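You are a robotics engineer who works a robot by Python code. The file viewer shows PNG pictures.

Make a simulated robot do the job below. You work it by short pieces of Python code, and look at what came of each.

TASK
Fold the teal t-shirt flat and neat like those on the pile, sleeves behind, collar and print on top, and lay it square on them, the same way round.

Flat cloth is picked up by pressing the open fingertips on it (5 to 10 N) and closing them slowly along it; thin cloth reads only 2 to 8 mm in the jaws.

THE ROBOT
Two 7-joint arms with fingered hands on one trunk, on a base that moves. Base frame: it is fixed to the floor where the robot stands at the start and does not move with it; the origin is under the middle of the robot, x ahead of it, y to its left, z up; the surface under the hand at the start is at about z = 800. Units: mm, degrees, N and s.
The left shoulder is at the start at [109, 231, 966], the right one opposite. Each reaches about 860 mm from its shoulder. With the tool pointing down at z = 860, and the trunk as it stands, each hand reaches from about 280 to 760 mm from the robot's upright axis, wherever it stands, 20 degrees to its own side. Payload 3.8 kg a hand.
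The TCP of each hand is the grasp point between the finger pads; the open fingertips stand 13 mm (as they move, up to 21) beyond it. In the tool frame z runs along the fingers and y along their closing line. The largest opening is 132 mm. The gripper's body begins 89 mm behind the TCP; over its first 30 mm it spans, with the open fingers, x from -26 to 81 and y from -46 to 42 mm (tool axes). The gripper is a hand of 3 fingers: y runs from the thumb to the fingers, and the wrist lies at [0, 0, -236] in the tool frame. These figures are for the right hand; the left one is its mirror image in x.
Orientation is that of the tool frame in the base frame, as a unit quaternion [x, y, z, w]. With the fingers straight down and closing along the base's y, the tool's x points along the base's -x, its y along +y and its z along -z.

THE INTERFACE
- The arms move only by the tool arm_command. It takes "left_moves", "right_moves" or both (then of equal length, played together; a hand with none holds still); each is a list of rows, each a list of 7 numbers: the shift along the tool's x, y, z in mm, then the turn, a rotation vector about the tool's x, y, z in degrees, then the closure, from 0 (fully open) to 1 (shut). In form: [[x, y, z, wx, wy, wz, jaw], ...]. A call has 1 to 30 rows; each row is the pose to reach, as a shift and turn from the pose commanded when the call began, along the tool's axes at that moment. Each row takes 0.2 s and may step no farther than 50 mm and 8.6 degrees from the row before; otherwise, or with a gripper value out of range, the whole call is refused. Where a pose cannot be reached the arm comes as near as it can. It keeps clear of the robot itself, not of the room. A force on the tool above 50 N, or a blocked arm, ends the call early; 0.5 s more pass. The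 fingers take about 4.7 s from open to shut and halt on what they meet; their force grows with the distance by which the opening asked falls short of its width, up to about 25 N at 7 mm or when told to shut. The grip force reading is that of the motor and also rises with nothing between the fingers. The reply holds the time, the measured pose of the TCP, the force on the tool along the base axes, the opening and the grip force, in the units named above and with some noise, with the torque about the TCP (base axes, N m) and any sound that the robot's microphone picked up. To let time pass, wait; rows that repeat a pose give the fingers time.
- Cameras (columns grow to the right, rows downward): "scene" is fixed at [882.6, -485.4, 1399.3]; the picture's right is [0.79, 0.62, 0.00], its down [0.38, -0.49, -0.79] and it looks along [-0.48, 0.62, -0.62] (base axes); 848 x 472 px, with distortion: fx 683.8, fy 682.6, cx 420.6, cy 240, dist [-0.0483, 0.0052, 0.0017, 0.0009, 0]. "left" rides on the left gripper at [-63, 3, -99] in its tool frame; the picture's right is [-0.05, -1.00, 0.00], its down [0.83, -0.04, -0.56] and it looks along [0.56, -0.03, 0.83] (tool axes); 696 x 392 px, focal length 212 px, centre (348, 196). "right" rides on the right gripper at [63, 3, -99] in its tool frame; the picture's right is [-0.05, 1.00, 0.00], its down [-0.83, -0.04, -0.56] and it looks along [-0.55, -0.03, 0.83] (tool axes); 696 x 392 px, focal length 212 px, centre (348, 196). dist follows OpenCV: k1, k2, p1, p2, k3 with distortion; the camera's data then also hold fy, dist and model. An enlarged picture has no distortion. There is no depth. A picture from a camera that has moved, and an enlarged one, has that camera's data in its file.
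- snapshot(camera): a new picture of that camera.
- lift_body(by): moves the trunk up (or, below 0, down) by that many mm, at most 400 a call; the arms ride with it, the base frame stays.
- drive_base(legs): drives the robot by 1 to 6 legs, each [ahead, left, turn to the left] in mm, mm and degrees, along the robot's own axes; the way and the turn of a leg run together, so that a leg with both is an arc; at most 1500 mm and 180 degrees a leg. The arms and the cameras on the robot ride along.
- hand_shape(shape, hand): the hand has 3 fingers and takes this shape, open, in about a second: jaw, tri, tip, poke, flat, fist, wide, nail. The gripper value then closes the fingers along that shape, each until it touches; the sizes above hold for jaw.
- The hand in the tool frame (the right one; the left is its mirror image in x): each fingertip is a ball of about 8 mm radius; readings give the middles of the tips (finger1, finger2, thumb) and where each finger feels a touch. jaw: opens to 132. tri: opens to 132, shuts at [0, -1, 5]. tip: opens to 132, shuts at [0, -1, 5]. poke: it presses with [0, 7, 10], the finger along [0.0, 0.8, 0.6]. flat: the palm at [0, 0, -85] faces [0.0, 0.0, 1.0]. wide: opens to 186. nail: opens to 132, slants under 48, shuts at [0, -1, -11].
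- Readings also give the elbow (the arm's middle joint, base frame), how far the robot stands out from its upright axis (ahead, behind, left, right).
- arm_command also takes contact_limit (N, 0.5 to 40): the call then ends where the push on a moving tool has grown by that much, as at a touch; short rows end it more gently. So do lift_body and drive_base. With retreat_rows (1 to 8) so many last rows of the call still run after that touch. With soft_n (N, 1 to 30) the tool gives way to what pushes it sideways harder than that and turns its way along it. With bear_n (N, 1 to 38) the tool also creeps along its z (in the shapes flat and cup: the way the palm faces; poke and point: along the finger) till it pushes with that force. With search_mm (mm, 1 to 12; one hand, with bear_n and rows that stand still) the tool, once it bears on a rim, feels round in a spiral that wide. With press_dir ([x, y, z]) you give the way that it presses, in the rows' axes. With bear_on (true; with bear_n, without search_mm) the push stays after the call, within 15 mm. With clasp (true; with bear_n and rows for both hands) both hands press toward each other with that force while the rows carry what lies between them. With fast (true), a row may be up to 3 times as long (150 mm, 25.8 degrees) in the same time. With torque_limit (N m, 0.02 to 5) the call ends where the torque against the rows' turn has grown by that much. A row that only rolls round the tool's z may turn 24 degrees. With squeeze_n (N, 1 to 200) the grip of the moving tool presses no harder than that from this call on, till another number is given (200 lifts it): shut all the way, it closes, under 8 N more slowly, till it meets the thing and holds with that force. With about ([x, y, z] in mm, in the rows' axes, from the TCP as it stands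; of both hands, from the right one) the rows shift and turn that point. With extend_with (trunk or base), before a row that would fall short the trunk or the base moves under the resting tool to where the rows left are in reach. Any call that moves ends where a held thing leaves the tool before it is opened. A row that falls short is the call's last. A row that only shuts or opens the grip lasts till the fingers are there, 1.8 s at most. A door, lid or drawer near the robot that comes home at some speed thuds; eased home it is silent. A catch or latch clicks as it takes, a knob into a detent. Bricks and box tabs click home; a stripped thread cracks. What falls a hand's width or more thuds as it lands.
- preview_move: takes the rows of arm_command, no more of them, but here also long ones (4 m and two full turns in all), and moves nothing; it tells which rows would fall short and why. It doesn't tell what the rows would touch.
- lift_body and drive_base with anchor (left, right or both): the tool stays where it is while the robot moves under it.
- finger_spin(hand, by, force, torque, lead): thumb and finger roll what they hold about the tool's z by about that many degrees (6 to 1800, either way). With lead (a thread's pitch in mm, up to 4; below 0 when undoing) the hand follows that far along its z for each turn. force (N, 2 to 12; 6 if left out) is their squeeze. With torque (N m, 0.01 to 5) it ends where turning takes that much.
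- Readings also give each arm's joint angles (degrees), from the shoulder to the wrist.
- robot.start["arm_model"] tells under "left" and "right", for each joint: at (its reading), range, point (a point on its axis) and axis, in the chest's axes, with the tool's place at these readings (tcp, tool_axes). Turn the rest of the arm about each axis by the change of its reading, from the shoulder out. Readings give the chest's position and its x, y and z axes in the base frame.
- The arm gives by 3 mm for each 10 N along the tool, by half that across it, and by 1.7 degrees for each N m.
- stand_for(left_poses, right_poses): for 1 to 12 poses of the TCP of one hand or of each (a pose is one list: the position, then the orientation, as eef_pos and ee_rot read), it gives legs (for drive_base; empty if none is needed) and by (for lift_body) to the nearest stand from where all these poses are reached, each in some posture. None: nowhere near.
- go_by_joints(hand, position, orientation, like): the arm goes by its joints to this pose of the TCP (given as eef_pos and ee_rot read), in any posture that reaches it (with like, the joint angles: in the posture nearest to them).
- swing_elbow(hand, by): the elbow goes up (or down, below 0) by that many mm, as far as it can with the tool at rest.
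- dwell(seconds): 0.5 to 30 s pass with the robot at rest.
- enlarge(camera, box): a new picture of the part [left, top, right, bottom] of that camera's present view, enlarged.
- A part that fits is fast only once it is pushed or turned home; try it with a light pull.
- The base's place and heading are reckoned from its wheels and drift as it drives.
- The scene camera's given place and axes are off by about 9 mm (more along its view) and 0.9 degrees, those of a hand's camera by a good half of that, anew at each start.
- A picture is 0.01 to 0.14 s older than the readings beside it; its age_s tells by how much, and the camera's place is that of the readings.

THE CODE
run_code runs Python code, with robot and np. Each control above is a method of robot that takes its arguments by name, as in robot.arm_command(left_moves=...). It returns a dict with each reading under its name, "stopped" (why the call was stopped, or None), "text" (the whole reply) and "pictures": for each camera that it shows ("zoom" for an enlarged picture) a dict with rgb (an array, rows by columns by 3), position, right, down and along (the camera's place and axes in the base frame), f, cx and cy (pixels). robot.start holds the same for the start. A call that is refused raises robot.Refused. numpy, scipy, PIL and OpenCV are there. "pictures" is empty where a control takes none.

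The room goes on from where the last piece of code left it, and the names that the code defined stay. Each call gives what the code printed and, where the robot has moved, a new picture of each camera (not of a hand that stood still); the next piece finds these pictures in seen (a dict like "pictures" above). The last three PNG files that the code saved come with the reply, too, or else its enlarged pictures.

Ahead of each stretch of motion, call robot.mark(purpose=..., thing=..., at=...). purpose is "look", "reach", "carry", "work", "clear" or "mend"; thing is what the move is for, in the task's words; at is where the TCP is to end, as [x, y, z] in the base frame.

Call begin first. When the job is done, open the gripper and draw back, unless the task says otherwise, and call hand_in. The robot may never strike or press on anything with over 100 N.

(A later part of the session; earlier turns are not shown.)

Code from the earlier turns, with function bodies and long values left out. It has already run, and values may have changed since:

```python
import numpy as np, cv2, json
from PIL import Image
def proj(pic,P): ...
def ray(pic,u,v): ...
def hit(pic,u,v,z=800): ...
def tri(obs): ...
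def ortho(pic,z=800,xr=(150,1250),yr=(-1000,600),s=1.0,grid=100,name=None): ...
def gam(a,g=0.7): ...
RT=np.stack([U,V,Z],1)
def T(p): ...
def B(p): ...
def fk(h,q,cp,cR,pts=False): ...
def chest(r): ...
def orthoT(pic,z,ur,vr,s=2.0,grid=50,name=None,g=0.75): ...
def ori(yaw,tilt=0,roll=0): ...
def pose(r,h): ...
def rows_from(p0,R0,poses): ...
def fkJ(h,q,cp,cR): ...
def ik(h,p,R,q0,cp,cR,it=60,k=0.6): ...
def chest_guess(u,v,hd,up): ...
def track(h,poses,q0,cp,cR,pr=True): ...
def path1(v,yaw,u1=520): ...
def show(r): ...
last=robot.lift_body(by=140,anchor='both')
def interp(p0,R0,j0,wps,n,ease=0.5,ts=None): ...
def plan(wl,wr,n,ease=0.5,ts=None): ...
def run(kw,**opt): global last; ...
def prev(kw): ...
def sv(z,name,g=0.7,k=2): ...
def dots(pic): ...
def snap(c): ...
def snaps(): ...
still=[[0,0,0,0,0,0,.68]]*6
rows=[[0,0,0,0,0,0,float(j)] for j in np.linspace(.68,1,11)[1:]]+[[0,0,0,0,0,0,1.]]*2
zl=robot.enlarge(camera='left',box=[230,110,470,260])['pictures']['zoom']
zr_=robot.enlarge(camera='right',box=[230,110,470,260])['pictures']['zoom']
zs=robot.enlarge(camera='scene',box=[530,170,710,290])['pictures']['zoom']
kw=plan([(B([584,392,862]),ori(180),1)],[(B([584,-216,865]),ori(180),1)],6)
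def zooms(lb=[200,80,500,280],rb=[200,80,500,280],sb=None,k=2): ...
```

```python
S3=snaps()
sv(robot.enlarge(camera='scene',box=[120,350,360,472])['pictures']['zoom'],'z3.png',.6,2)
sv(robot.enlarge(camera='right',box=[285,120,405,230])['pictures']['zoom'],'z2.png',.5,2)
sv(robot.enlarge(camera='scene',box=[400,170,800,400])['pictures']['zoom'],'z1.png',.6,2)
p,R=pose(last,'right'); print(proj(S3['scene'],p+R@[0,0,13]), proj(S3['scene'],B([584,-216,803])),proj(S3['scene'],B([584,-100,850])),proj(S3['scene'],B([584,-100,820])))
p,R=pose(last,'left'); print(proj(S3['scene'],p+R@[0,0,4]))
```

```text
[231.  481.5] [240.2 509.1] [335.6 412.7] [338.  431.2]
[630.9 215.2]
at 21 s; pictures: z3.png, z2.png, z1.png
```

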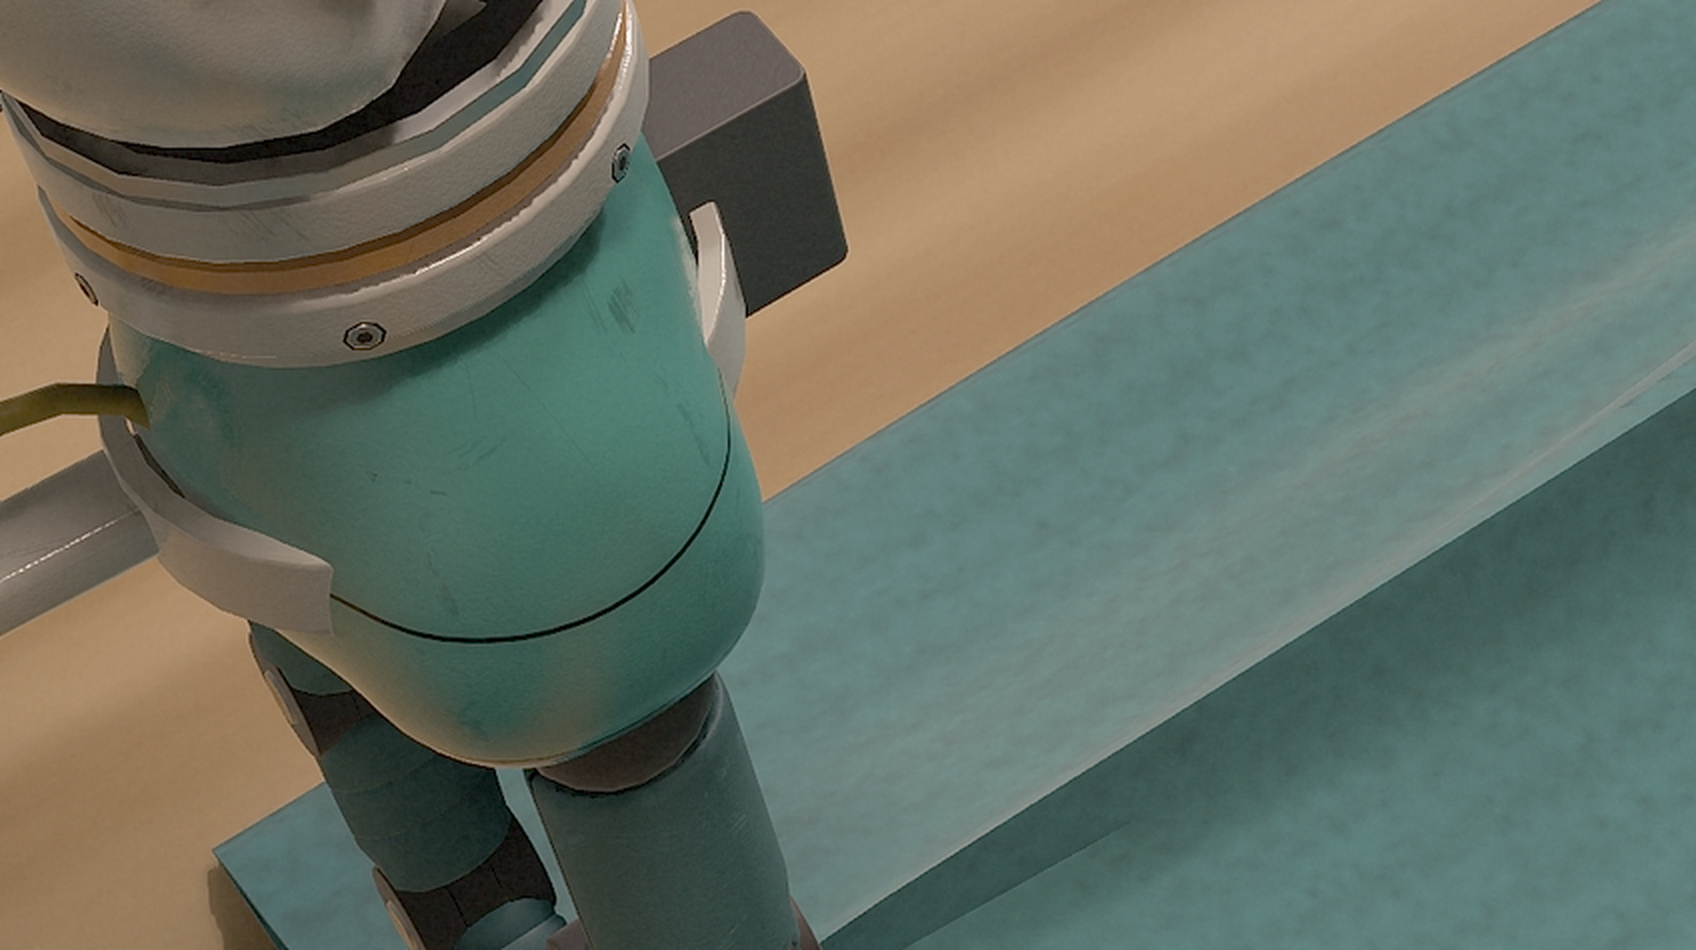

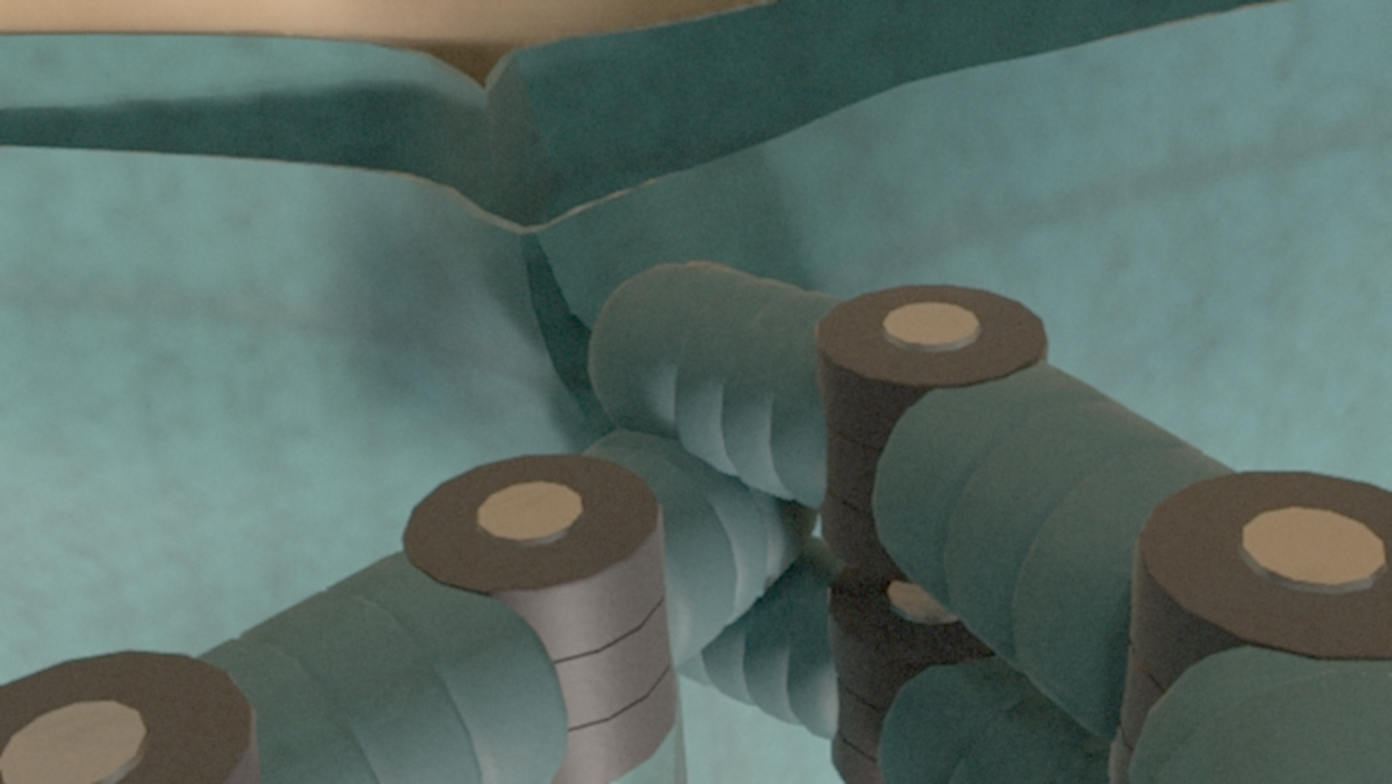

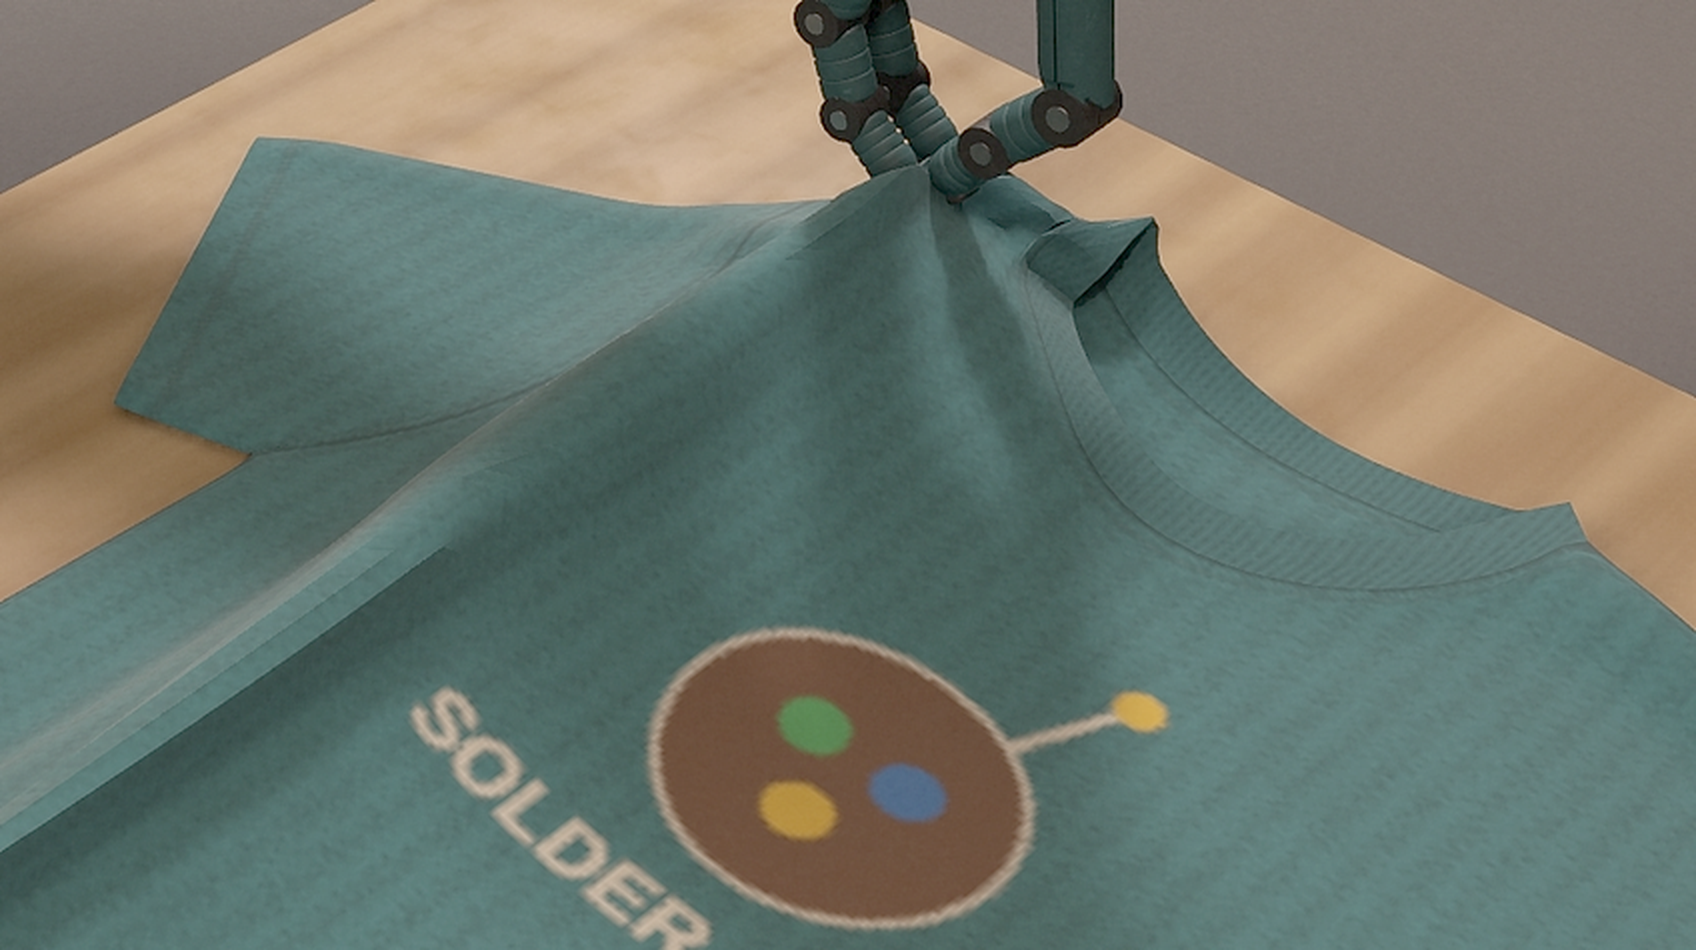

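```python
robot.mark(purpose='work',thing='teal t-shirt',at=B([583,-217,945]).tolist())
kw=plan([(B([583,394,942]),ori(180,6),1)],[(B([583,-217,945]),ori(180,6),1)],7)
run(kw)
zooms(lb=None,rb=[200,60,500,260])
```

```text
t 22.7 stopped None
left T [582.8 394.3 942. ] z_tool [0.1, -0.0, -0.99] y_tool [-0.99, -0.0, -0.1] F [-0.3 -0.9 -0.8] gap 8.6 grip 25.1
    q [121.6, 65.1, -89.6, 68.8, -75.7, 83.7, 18.7] elbow [ 266.9  462.2 1173.1] tips [[-12.5, 8.9, 2.9], [12.5, 8.7, 2.4], [-0.5, -7.2, 1.8]]
right T [ 583.2 -217.4  945. ] z_tool [0.1, 0.0, -1.0] y_tool [-1.0, 0.0, -0.1] F [ 0.   0.5 -0.3] gap 0.0 grip 24.8
    q [125.9, 85.7, -93.9, 100.7, 102.9, -81.9, -129.0] elbow [ 348.  -428.6 1194.1] tips [[11.8, -1.0, 3.2], [-12.0, -0.3, 4.3], [-0.4, 0.2, 1.1]]
{"left joints allow a turn about the tool's z of": [190.0, -150.0], "right joints allow a turn about the tool's z of": [300.0, -40.0], 'trunk travel left (down, up)': [-386.0, 96.0], 'robot x, y, heading': [-1.0, 3.2, 0.1], 'stands out': [700.0, 280.0, 480.0, 560.0], 'chest position': [38.4, 0.2, 1084.3], 'chest axes': [[0.901, 0.0, -0.4339], [0.0, 1.0, 0.0], [0.4339, 0.0, 0.901]]}
at 23 s; pictures: scene, right, left, z2.png
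```

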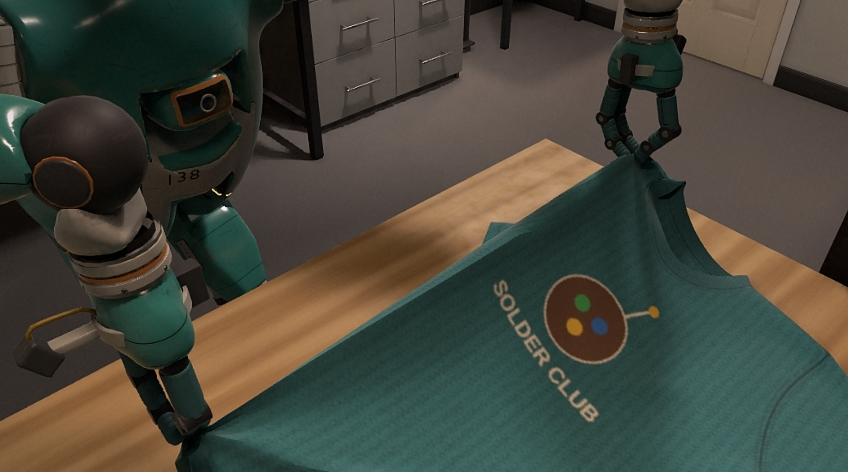

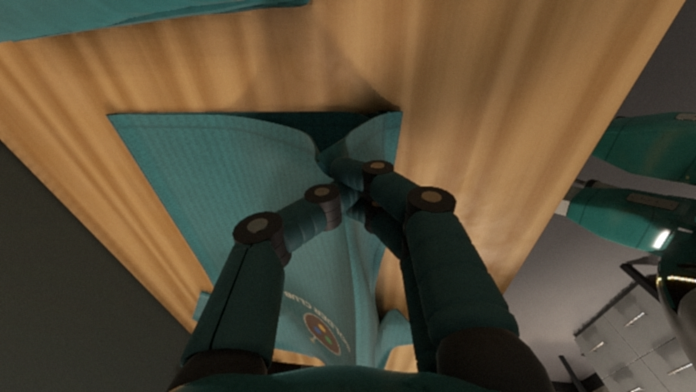

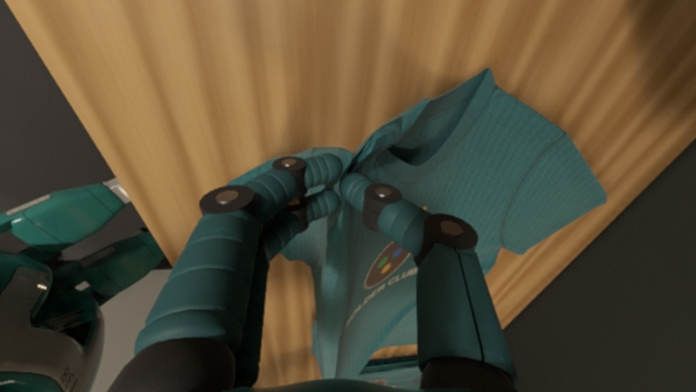

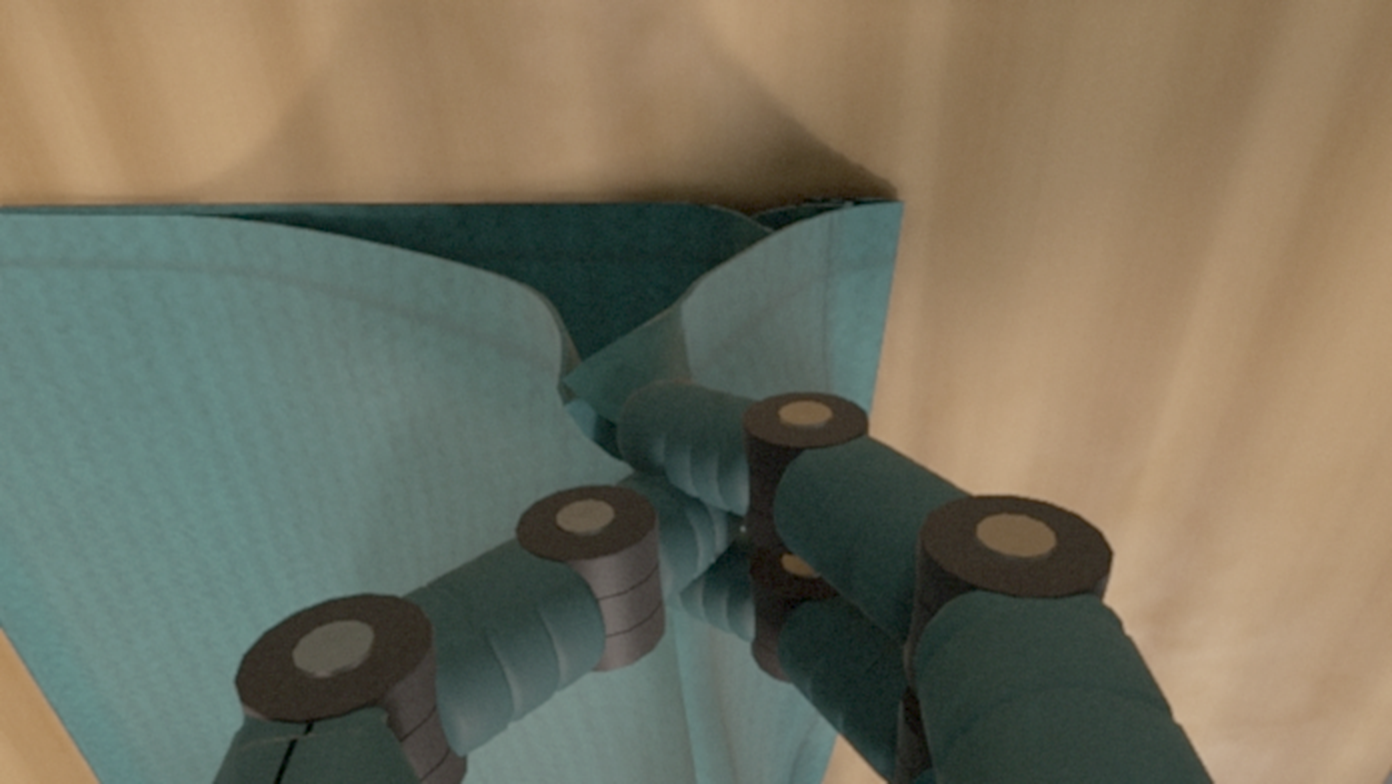

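```python
S4=snaps()
print('near corner',T(hit(S4['right'],402,111,803)),'far corner',T(hit(S4['right'],107,114,803)),'buckle',T(hit(S4['right'],366,113,803)))
print('sleeve tip',T(hit(S4['scene'],490,222,803)), 'far collar',T(hit(S4['left'],488,68,803)),'far sleeve',T(hit(S4['left'],607,198,803)))
sv(robot.enlarge(camera='right',box=[300,85,420,165])['pictures']['zoom'],'z2.png',.4,2)
sv(robot.enlarge(camera='right',box=[320,220,460,380])['pictures']['zoom'],'z1.png',.5,2)
sv(robot.enlarge(camera='left',box=[230,190,450,390])['pictures']['zoom'],'z3.png',.5,2)
```

```text
near corner [ 539.6 -226.9  803. ] far corner [ 892.2 -235.6  803. ] buckle [ 577.5 -226.2  803. ]
sleeve tip [423.  288.6 803. ] far collar [739.1 452.8 803. ] far sleeve [1023.5  286.4  803. ]
at 23 s; pictures: z2.png, z1.png, z3.png
```

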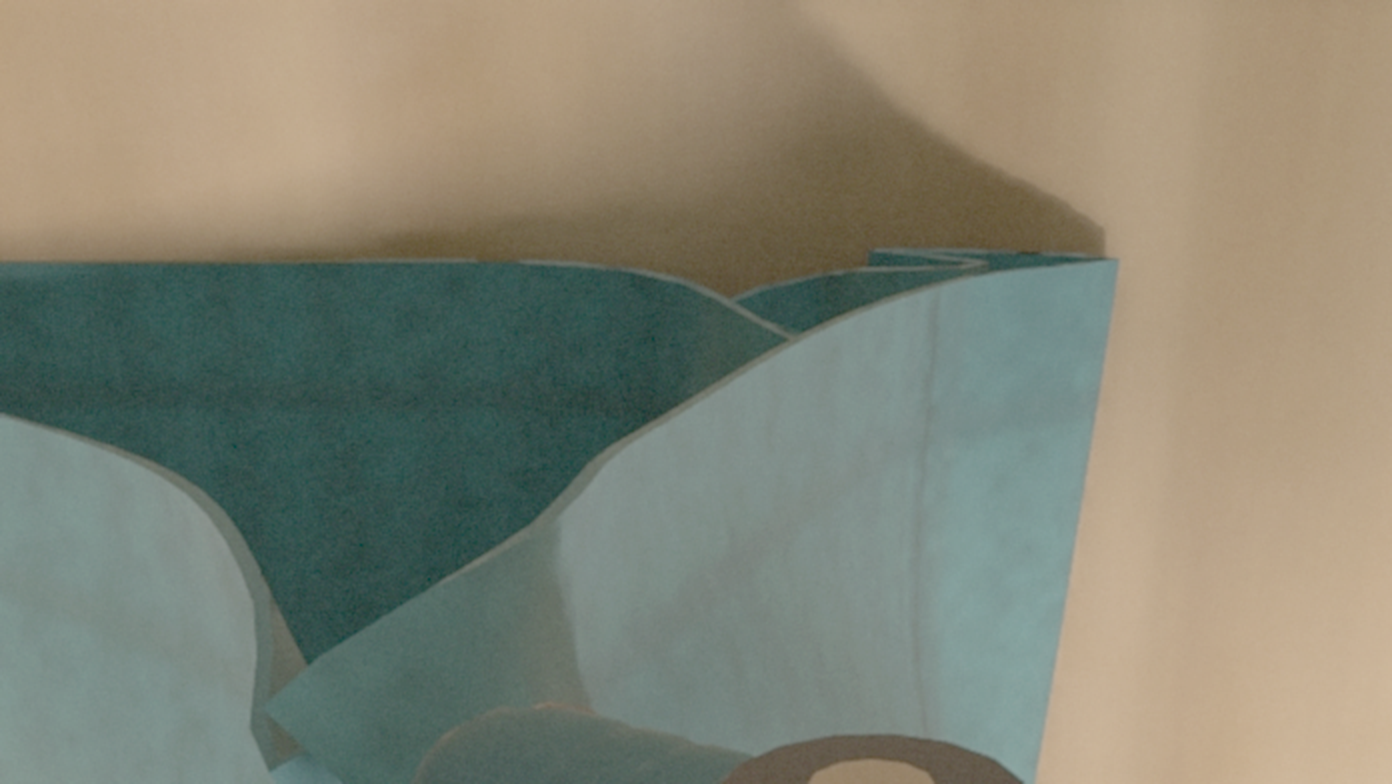

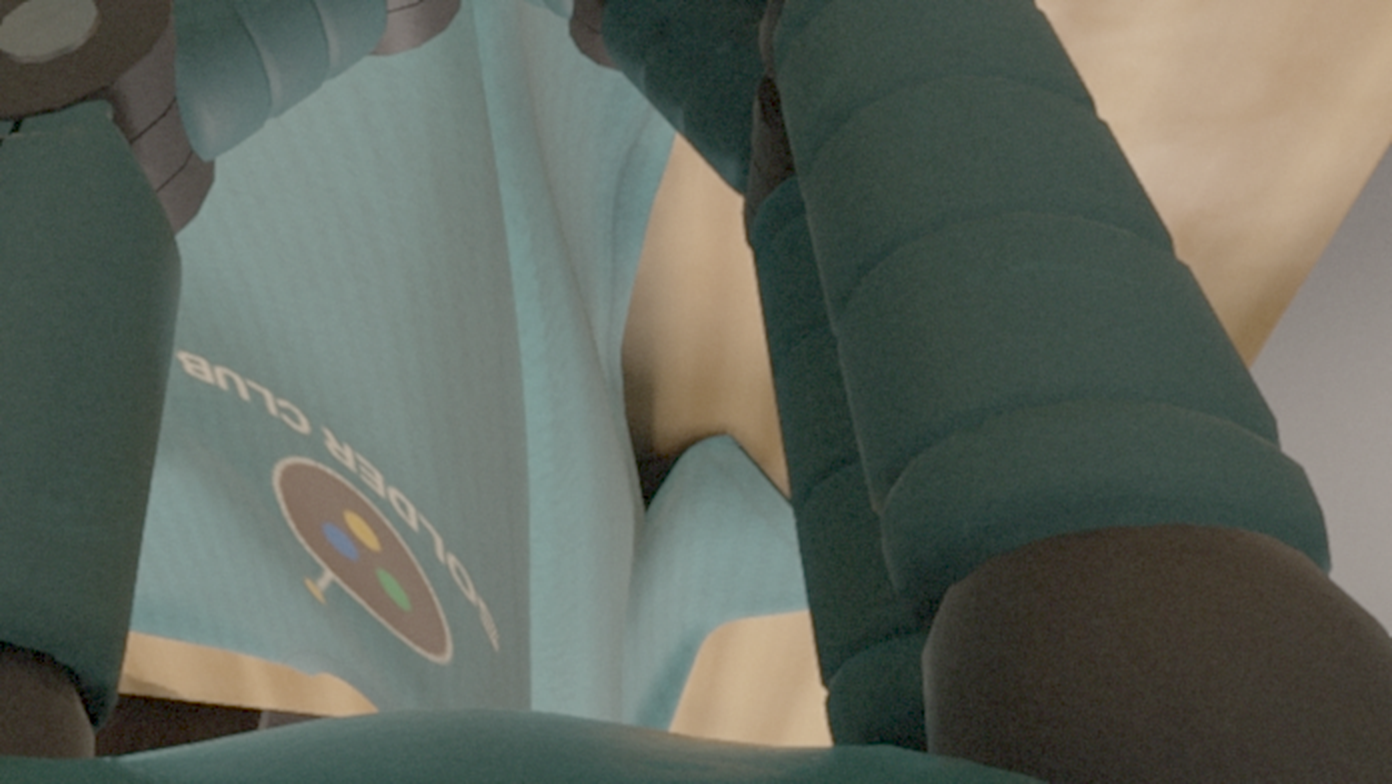

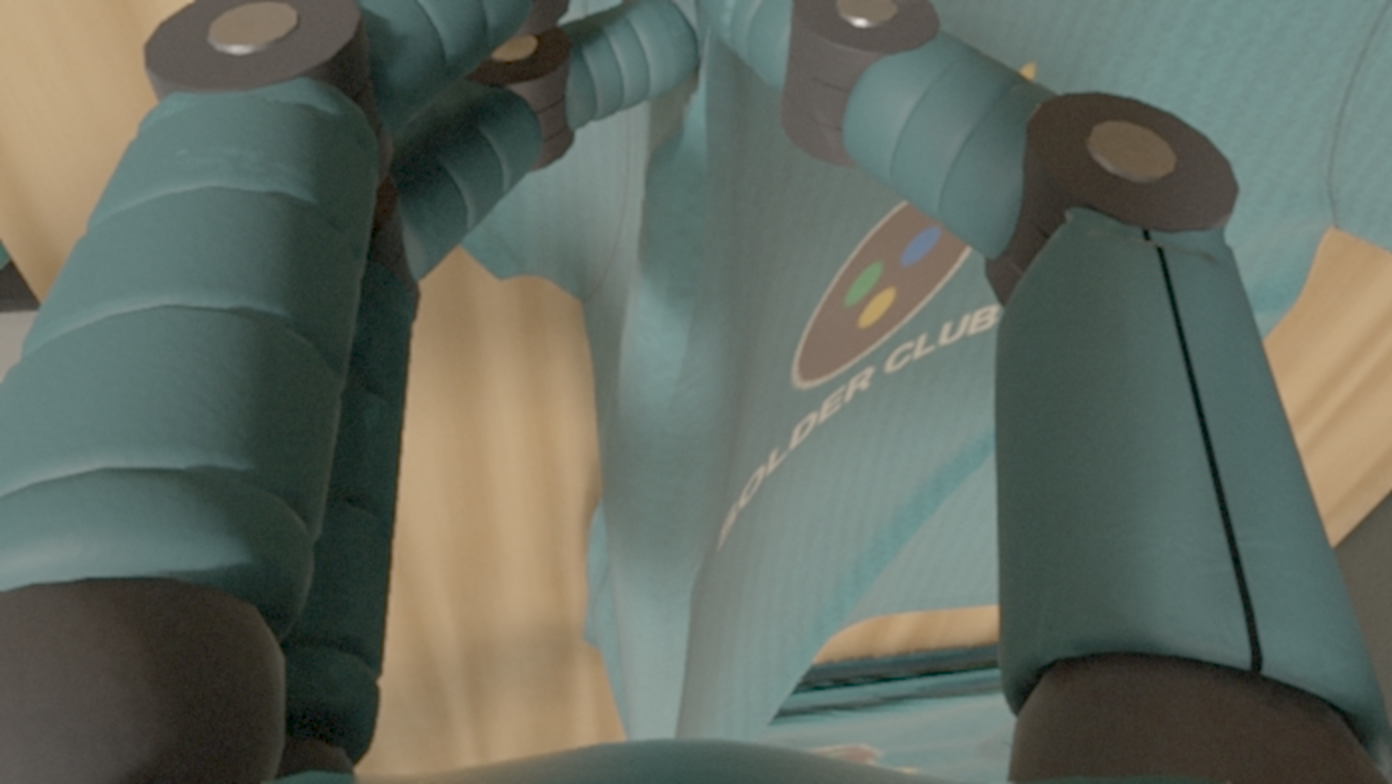

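```python
def show(r,full=False):
    print('t',r.get('time_s'),'stopped',r.get('stopped'))
    for h in ('left','right'):
        p,R=pose(r,h); Rt=RT.T@R
        print(h,'T',T(p),'z',np.round(Rt[:,2],2).tolist(),'y',np.round(Rt[:,1],2).tolist(),'F',T(r[h+'_ft_force']),'gap',r[h+'_finger_gap'],'grip',r[h+'_gripper_force'])
        print('    q',r[h+'_joint angles'],'elbow',T(r[h+'_elbow']),('tips '+str(r[h+'_fingertips'])) if full else '')
    known=('left_','right_','stopped','text','time_s','pictures','left joints','right joints','chest axes','trunk travel','stands out','chest position','robot x')
    x={k:v for k,v in r.items() if not k.startswith(known) or 'touch' in k}
    if x: print(x)
robot.mark(purpose='mend',thing='teal t-shirt',at=B([612,-214,828]).tolist())
kw=plan([(B([570,391,850]),ori(180),1)],[(B([612,-214,828]),ori(180),1)],9)
run(kw)
kw=plan(None,[(B([612,-214,829]),ori(180),.85),(B([590,-212,862]),ori(180),.8)],7,ts=[.45,1],ease=0)
run(kw)
zooms(lb=None,rb=[200,60,560,260])
```

```text
t 25.5 stopped None
left T [570.3 390.7 849.4] z [0.01, 0.0, -1.0] y [-1.0, 0.0, -0.01] F [-0.   0.2  0.2] gap 8.6 grip 25.1
    q [114.4, 61.6, -93.1, 68.2, -75.7, 78.5, 19.0] elbow [ 280.9  459.1 1136. ] 
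right T [ 612.3 -214.1  828. ] z [0.01, -0.0, -1.0] y [-1.0, -0.0, -0.01] F [-0.2  0.3  0.7] gap 0.0 grip 25.4
    q [114.2, 75.7, -98.2, 88.7, 102.5, -71.9, -135.0] elbow [ 388.7 -395.7 1148.9] 
t 27.4 stopped None
left T [570.4 390.7 849.7] z [0.01, 0.0, -1.0] y [-1.0, 0.0, -0.01] F [-0.   0.1 -0.2] gap 8.6 grip 25.0
    q [114.4, 61.6, -93.0, 68.2, -75.7, 78.5, 18.9] elbow [ 280.9  459.1 1136. ] 
right T [ 589.7 -212.1  862. ] z [-0.0, -0.0, -1.0] y [-1.0, -0.0, 0.0] F [-0.1 -0.   0. ] gap 25.5 grip 0.0
    q [117.2, 79.3, -96.4, 94.6, 103.2, -76.2, -132.0] elbow [ 375.9 -408.4 1164. ]
at 27 s; pictures: scene, right, left, z2.png
```

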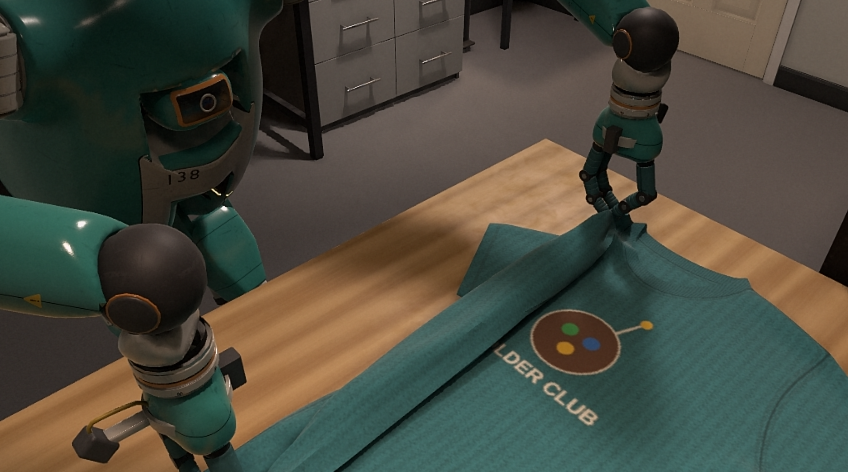

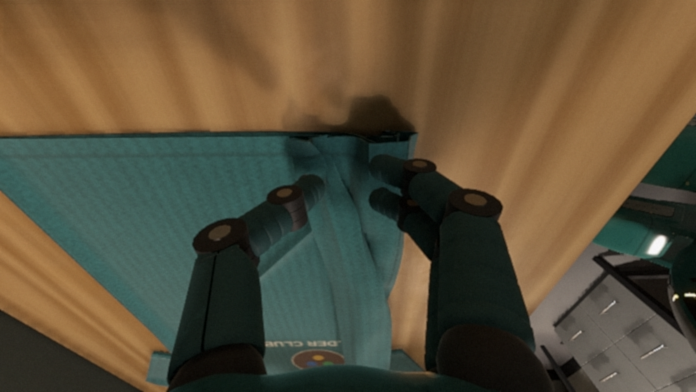

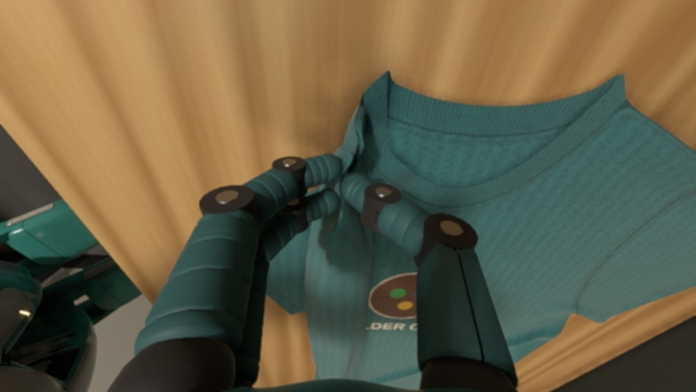

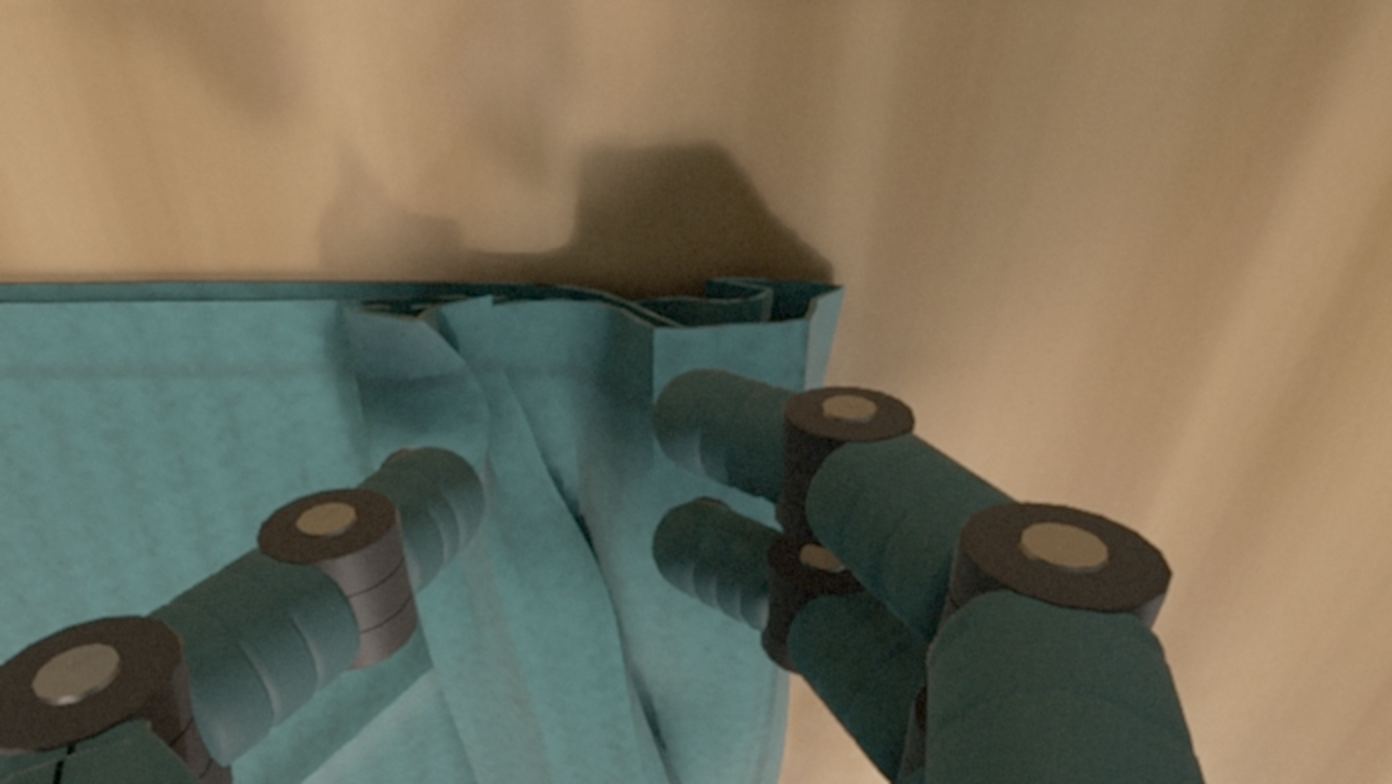

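```python
S5=snaps()
c=T(hit(S5['right'],416,133,804)); print('corner',c)
robot.mark(purpose='mend',thing='teal t-shirt',at=B([c[0]-13,c[1]+16,818]).tolist())
kw=plan(None,[(B([c[0]-8,c[1]+16,856]),ori(180,-4),.8),(B([c[0]-13,c[1]+16,826]),ori(180,-8),.8)],7)
t=prev(kw)
p0,R0=pose(last,'right')
print(robot.preview_move(right_moves=rows_from(p0,R0,[(B([c[0]-13,-212,820]),ori(180,-8),.8),(B([390,-208,820]),ori(180,-8),.8)]))['text'])
if 'would fall short' not in t:
    run(kw)
    run(dict(right_moves=[[0,0,0,0,0,0,.8]]*5),bear_n=4)
    print(last['text'])
    zooms(lb=None,rb=[200,60,560,260])
```

```text
corner [ 538.8 -223.9  804. ]
every row is in reach
right fingertips at the last pose, as now bent (base frame): [[456.0, -308.0, 823.0], [461.0, -284.0, 823.0], [501.0, -304.0, 819.0]]
every row is in reach
right fingertips at the last pose, as now bent (base frame): [[323.0, -283.0, 817.0], [327.0, -259.0, 817.0], [367.0, -279.0, 813.0]]
t 29.2 stopped None
left T [570.6 390.7 849.8] z [0.01, 0.0, -1.0] y [-1.0, 0.0, -0.01] F [-0.2  0.2 -0.7] gap 8.6 grip 25.2
    q [114.6, 61.8, -93.0, 68.3, -75.7, 78.6, 19.0] elbow [ 281.2  459.  1134.9] 
right T [ 525.8 -207.6  825.5] z [-0.14, 0.0, -0.99] y [-0.99, 0.01, 0.14] F [-0.2  0.4  0.2] gap 25.6 grip 0.1
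    q [115.4, 81.2, -99.5, 102.9, 106.3, -74.8, -127.7] elbow [ 369.6 -418.8 1156. ] 
t 30.5 stopped None
left T [570.3 390.7 849.8] z [0.01, 0.0, -1.0] y [-1.0, 0.0, -0.01] F [-0.1  0.2 -0.5] gap 8.6 grip 25.5
    q [114.6, 61.7, -93.0, 68.3, -75.7, 78.6, 19.0] elbow [ 281.2  459.  1134.9] 
right T [ 525.4 -207.3  819.6] z [-0.14, 0.0, -0.99] y [-0.99, 0.01, 0.14] F [ 0.3 -0.3  3.7] gap 26.3 grip 0.1
    q [114.6, 81.0, -99.6, 103.0, 105.7, -74.0, -127.4] elbow [ 370.6 -418.5 1154. ] 
time_s: 30.5
left_eef_pos: [631.9, 280.2, 849.8]
left_ee_rot: [-0.639, 0.769, -0.003, 0.004]
left_ft_force: [-0.1, 0.2, -0.5]
left_mean force: [-0.13, 0.2, -0.68]
left_moment: [-0.06, -0.01, 0.0]
left_finger_gap: 8.6
left_gripper_force: 25.5
left_shape: jaw
left_fingertips: [[-12.5, 8.9, 2.9], [12.5, 8.7, 2.4], [-0.5, -7.2, 1.8]]
left_joint angles: [114.6, 61.7, -93.0, 68.3, -75.7, 78.6, 19.0]
left_elbow: [360.1, 400.1, 1134.9]
right_eef_pos: [478.8, -299.6, 819.6]
right_ee_rot: [-0.636, 0.769, 0.053, -0.043]
right_ft_force: [0.2, -0.3, 3.7]
right_mean force: [0.05, -0.18, 1.18]
right_moment: [-0.04, -0.09, 0.0]
right_finger_gap: 26.3
right_gripper_force: 0.1
right_shape: jaw
right_fingertips: [[11.9, 20.9, 4.8], [-11.5, 20.8, 6.0], [-0.8, -22.1, 4.3]]
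right_joint angles: [114.6, 81.0, -99.6, 103.0, 105.7, -74.0, -127.4]
right_elbow: [288.1, -479.0, 1154.0]
right joints allow a turn about the tool's z of: [310.0, -40.0]
trunk travel left (down, up): [-386.0, 96.0]
robot x, y, heading: [-1.0, 3.2, 0.1]
stands out: [690.0, 280.0, 470.0, 560.0]
chest position: [38.4, 0.0, 1083.5]
chest axes: [[0.9002, 0.0, -0.4354], [0.0, 1.0, -0.0001], [0.4354, 0.0001, 0.9002]]
at 31 s; pictures: scene, right, z2.png
```

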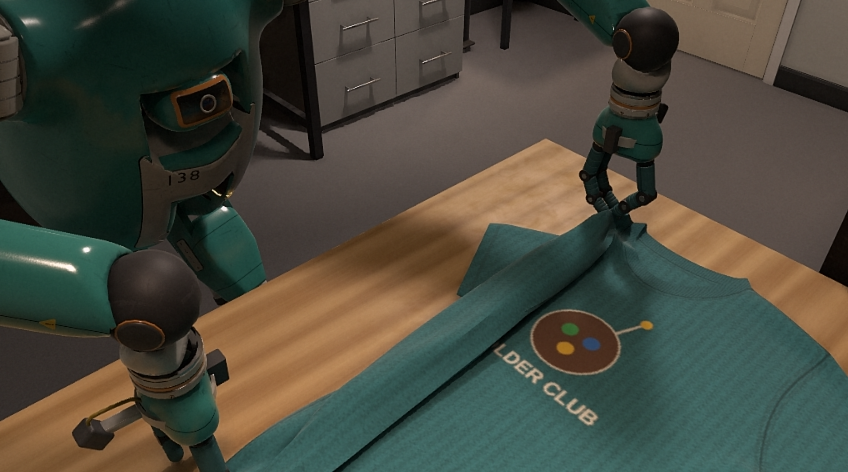

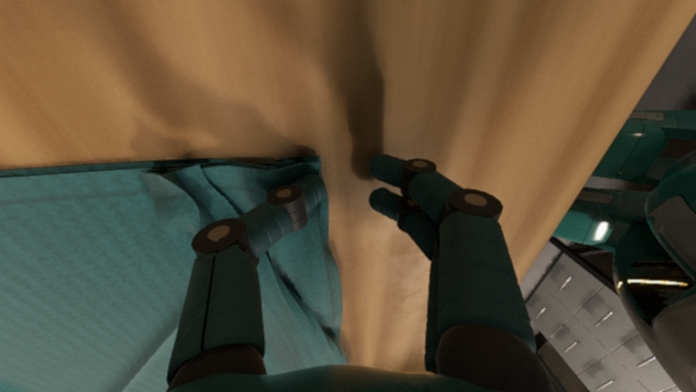

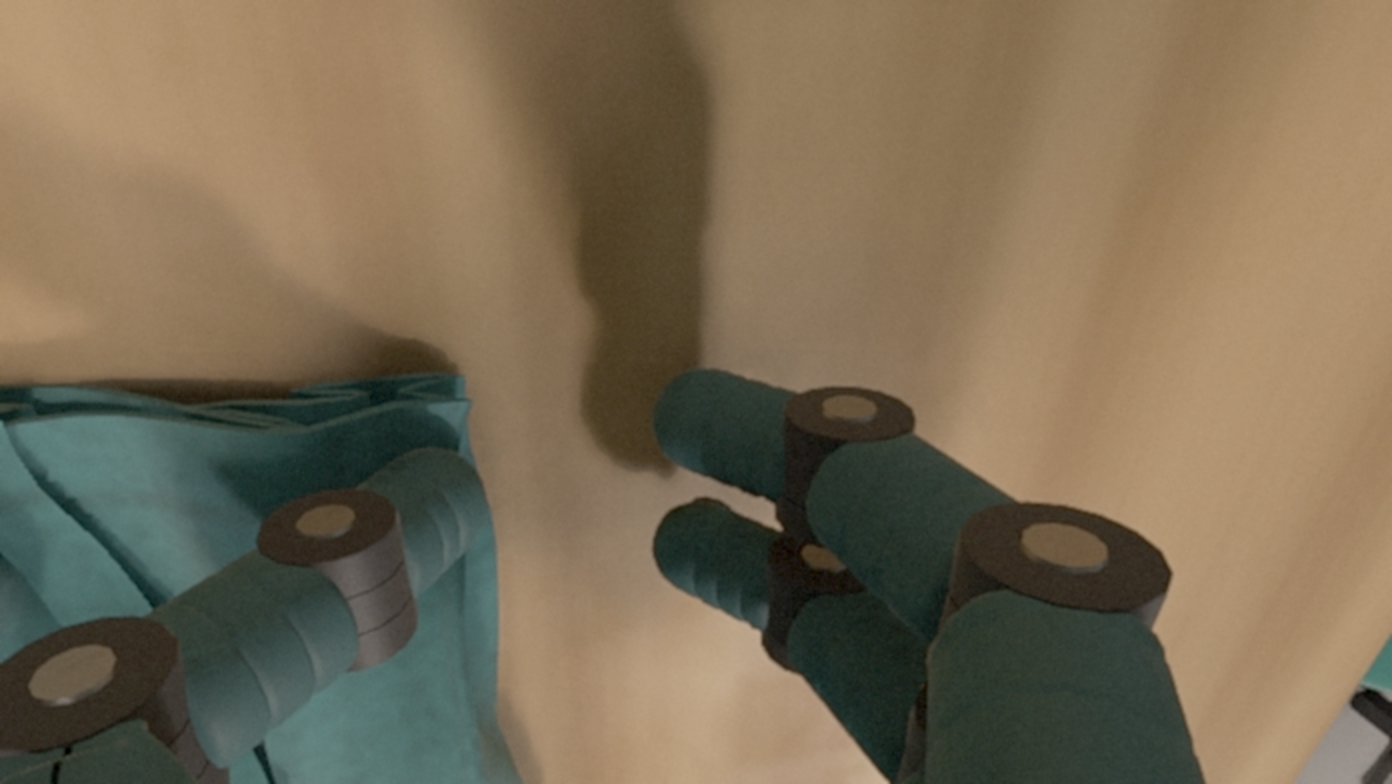

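```python
robot.mark(purpose='mend',thing='teal t-shirt',at=B([395,-205,819]).tolist())
kw=plan(None,[(B([395,-205,819]),ori(180,-8),.8)],14)
p0,R0=pose(last,'right')
run(kw,bear_n=4,press_dir=(R0.T@[0,0,-1.]).tolist())
zooms(lb=None,rb=[0,60,400,300])
```

```text
t 33.7 stopped None
left T [570.3 390.8 849.7] z [0.01, 0.0, -1.0] y [-1.0, 0.0, -0.01] F [-0.2  0.2 -0.7] gap 8.6 grip 25.2
    q [114.6, 61.8, -93.0, 68.3, -75.7, 78.7, 19.0] elbow [ 281.2  459.  1134.9] 
right T [ 396.  -204.7  820. ] z [-0.14, -0.0, -0.99] y [-0.99, -0.01, 0.14] F [1.3 0.5 2.7] gap 26.0 grip 0.1
    q [113.0, 92.7, -98.1, 132.7, 97.8, -71.5, -109.1] elbow [ 322.7 -463.  1161.2]
at 34 s; pictures: scene, right, z2.png
```

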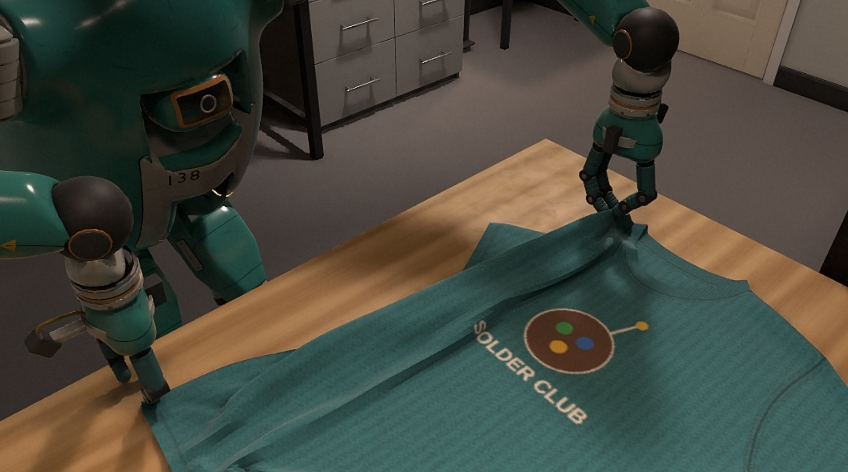

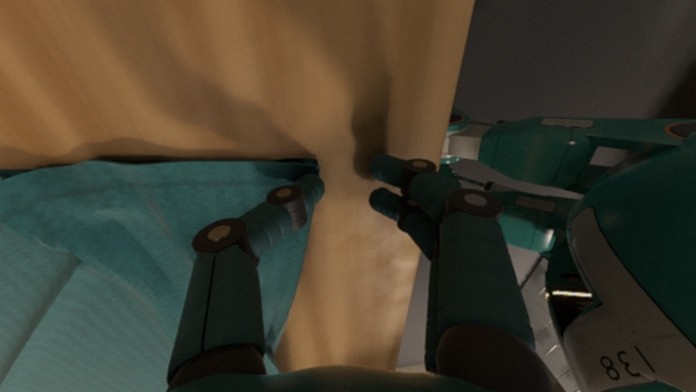

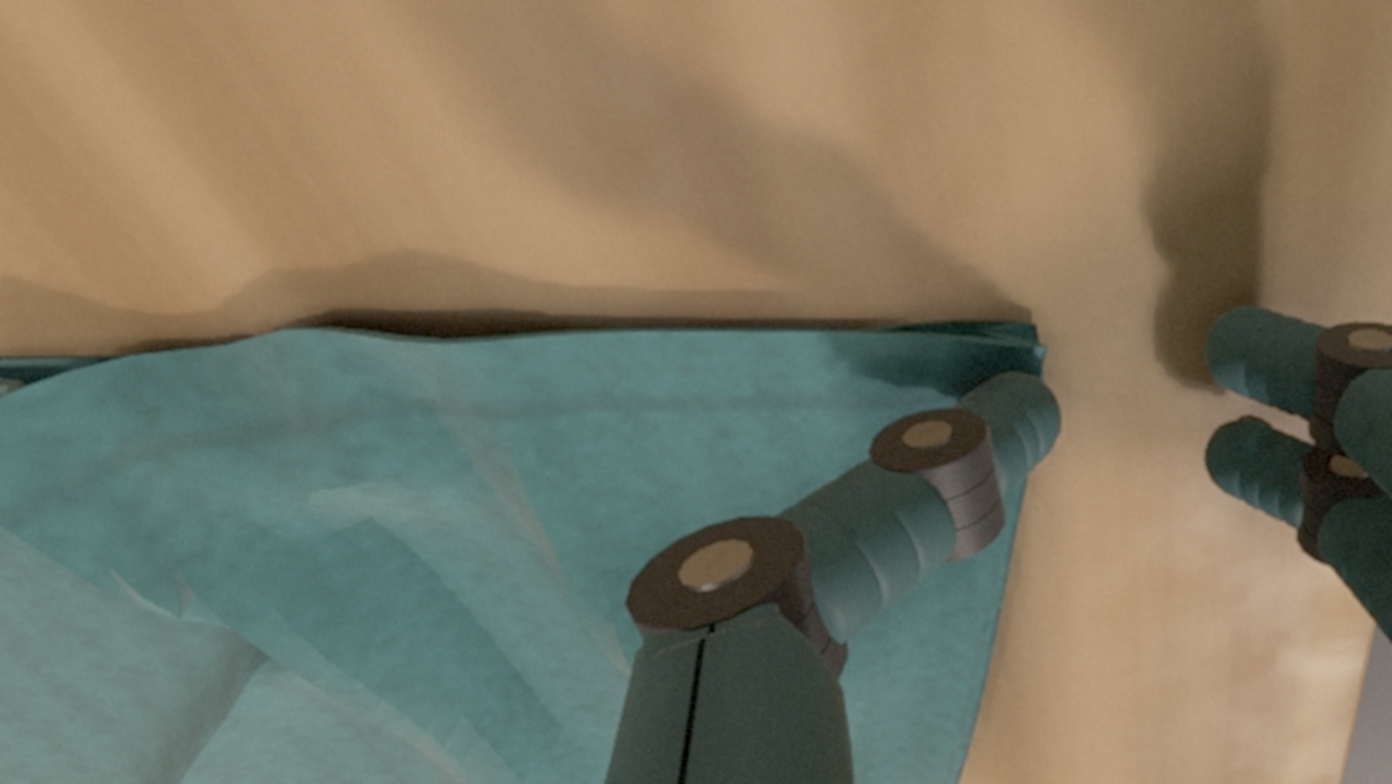

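```python
robot.mark(purpose='mend',thing='teal t-shirt',at=B([510,-200,860]).tolist())
kw=plan([(B([560,391,850]),ori(180),1),(B([520,391,846]),ori(180),1)],[(B([398,-205,848]),ori(180,-6),.72),(B([505,-200,868]),ori(180),.38)],11,ts=[.25,1])
run(kw)
S6=snaps()
zooms(lb=None,rb=[0,40,560,260])
a=orthoT(S6['right'],805,(330,930),(-300,100),s=1.6);b=orthoT(S6['scene'],805,(330,930),(-300,500),s=1.6)
Image.fromarray(a).save('p1.png');Image.fromarray(b).save('p2.png')
```

```text
t 36.7 stopped None
left T [520.2 391.4 846.6] z [-0.0, 0.0, -1.0] y [-1.0, 0.0, 0.0] F [ 0.2 -0.3 -0.5] gap 8.6 grip 24.5
    q [114.1, 70.3, -93.4, 83.8, -77.4, 76.8, 25.6] elbow [ 245.7  491.  1145. ] 
right T [ 504.6 -201.7  866.4] z [-0.01, 0.0, -1.0] y [-1.0, 0.01, 0.01] F [-0.1 -0.1 -0.3] gap 80.2 grip 0.1
    q [116.8, 87.8, -93.6, 115.7, 100.1, -76.1, -118.3] elbow [ 343.4 -442.6 1170.1]
at 37 s; pictures: scene, right, left, z2.png, p1.png, p2.png
```

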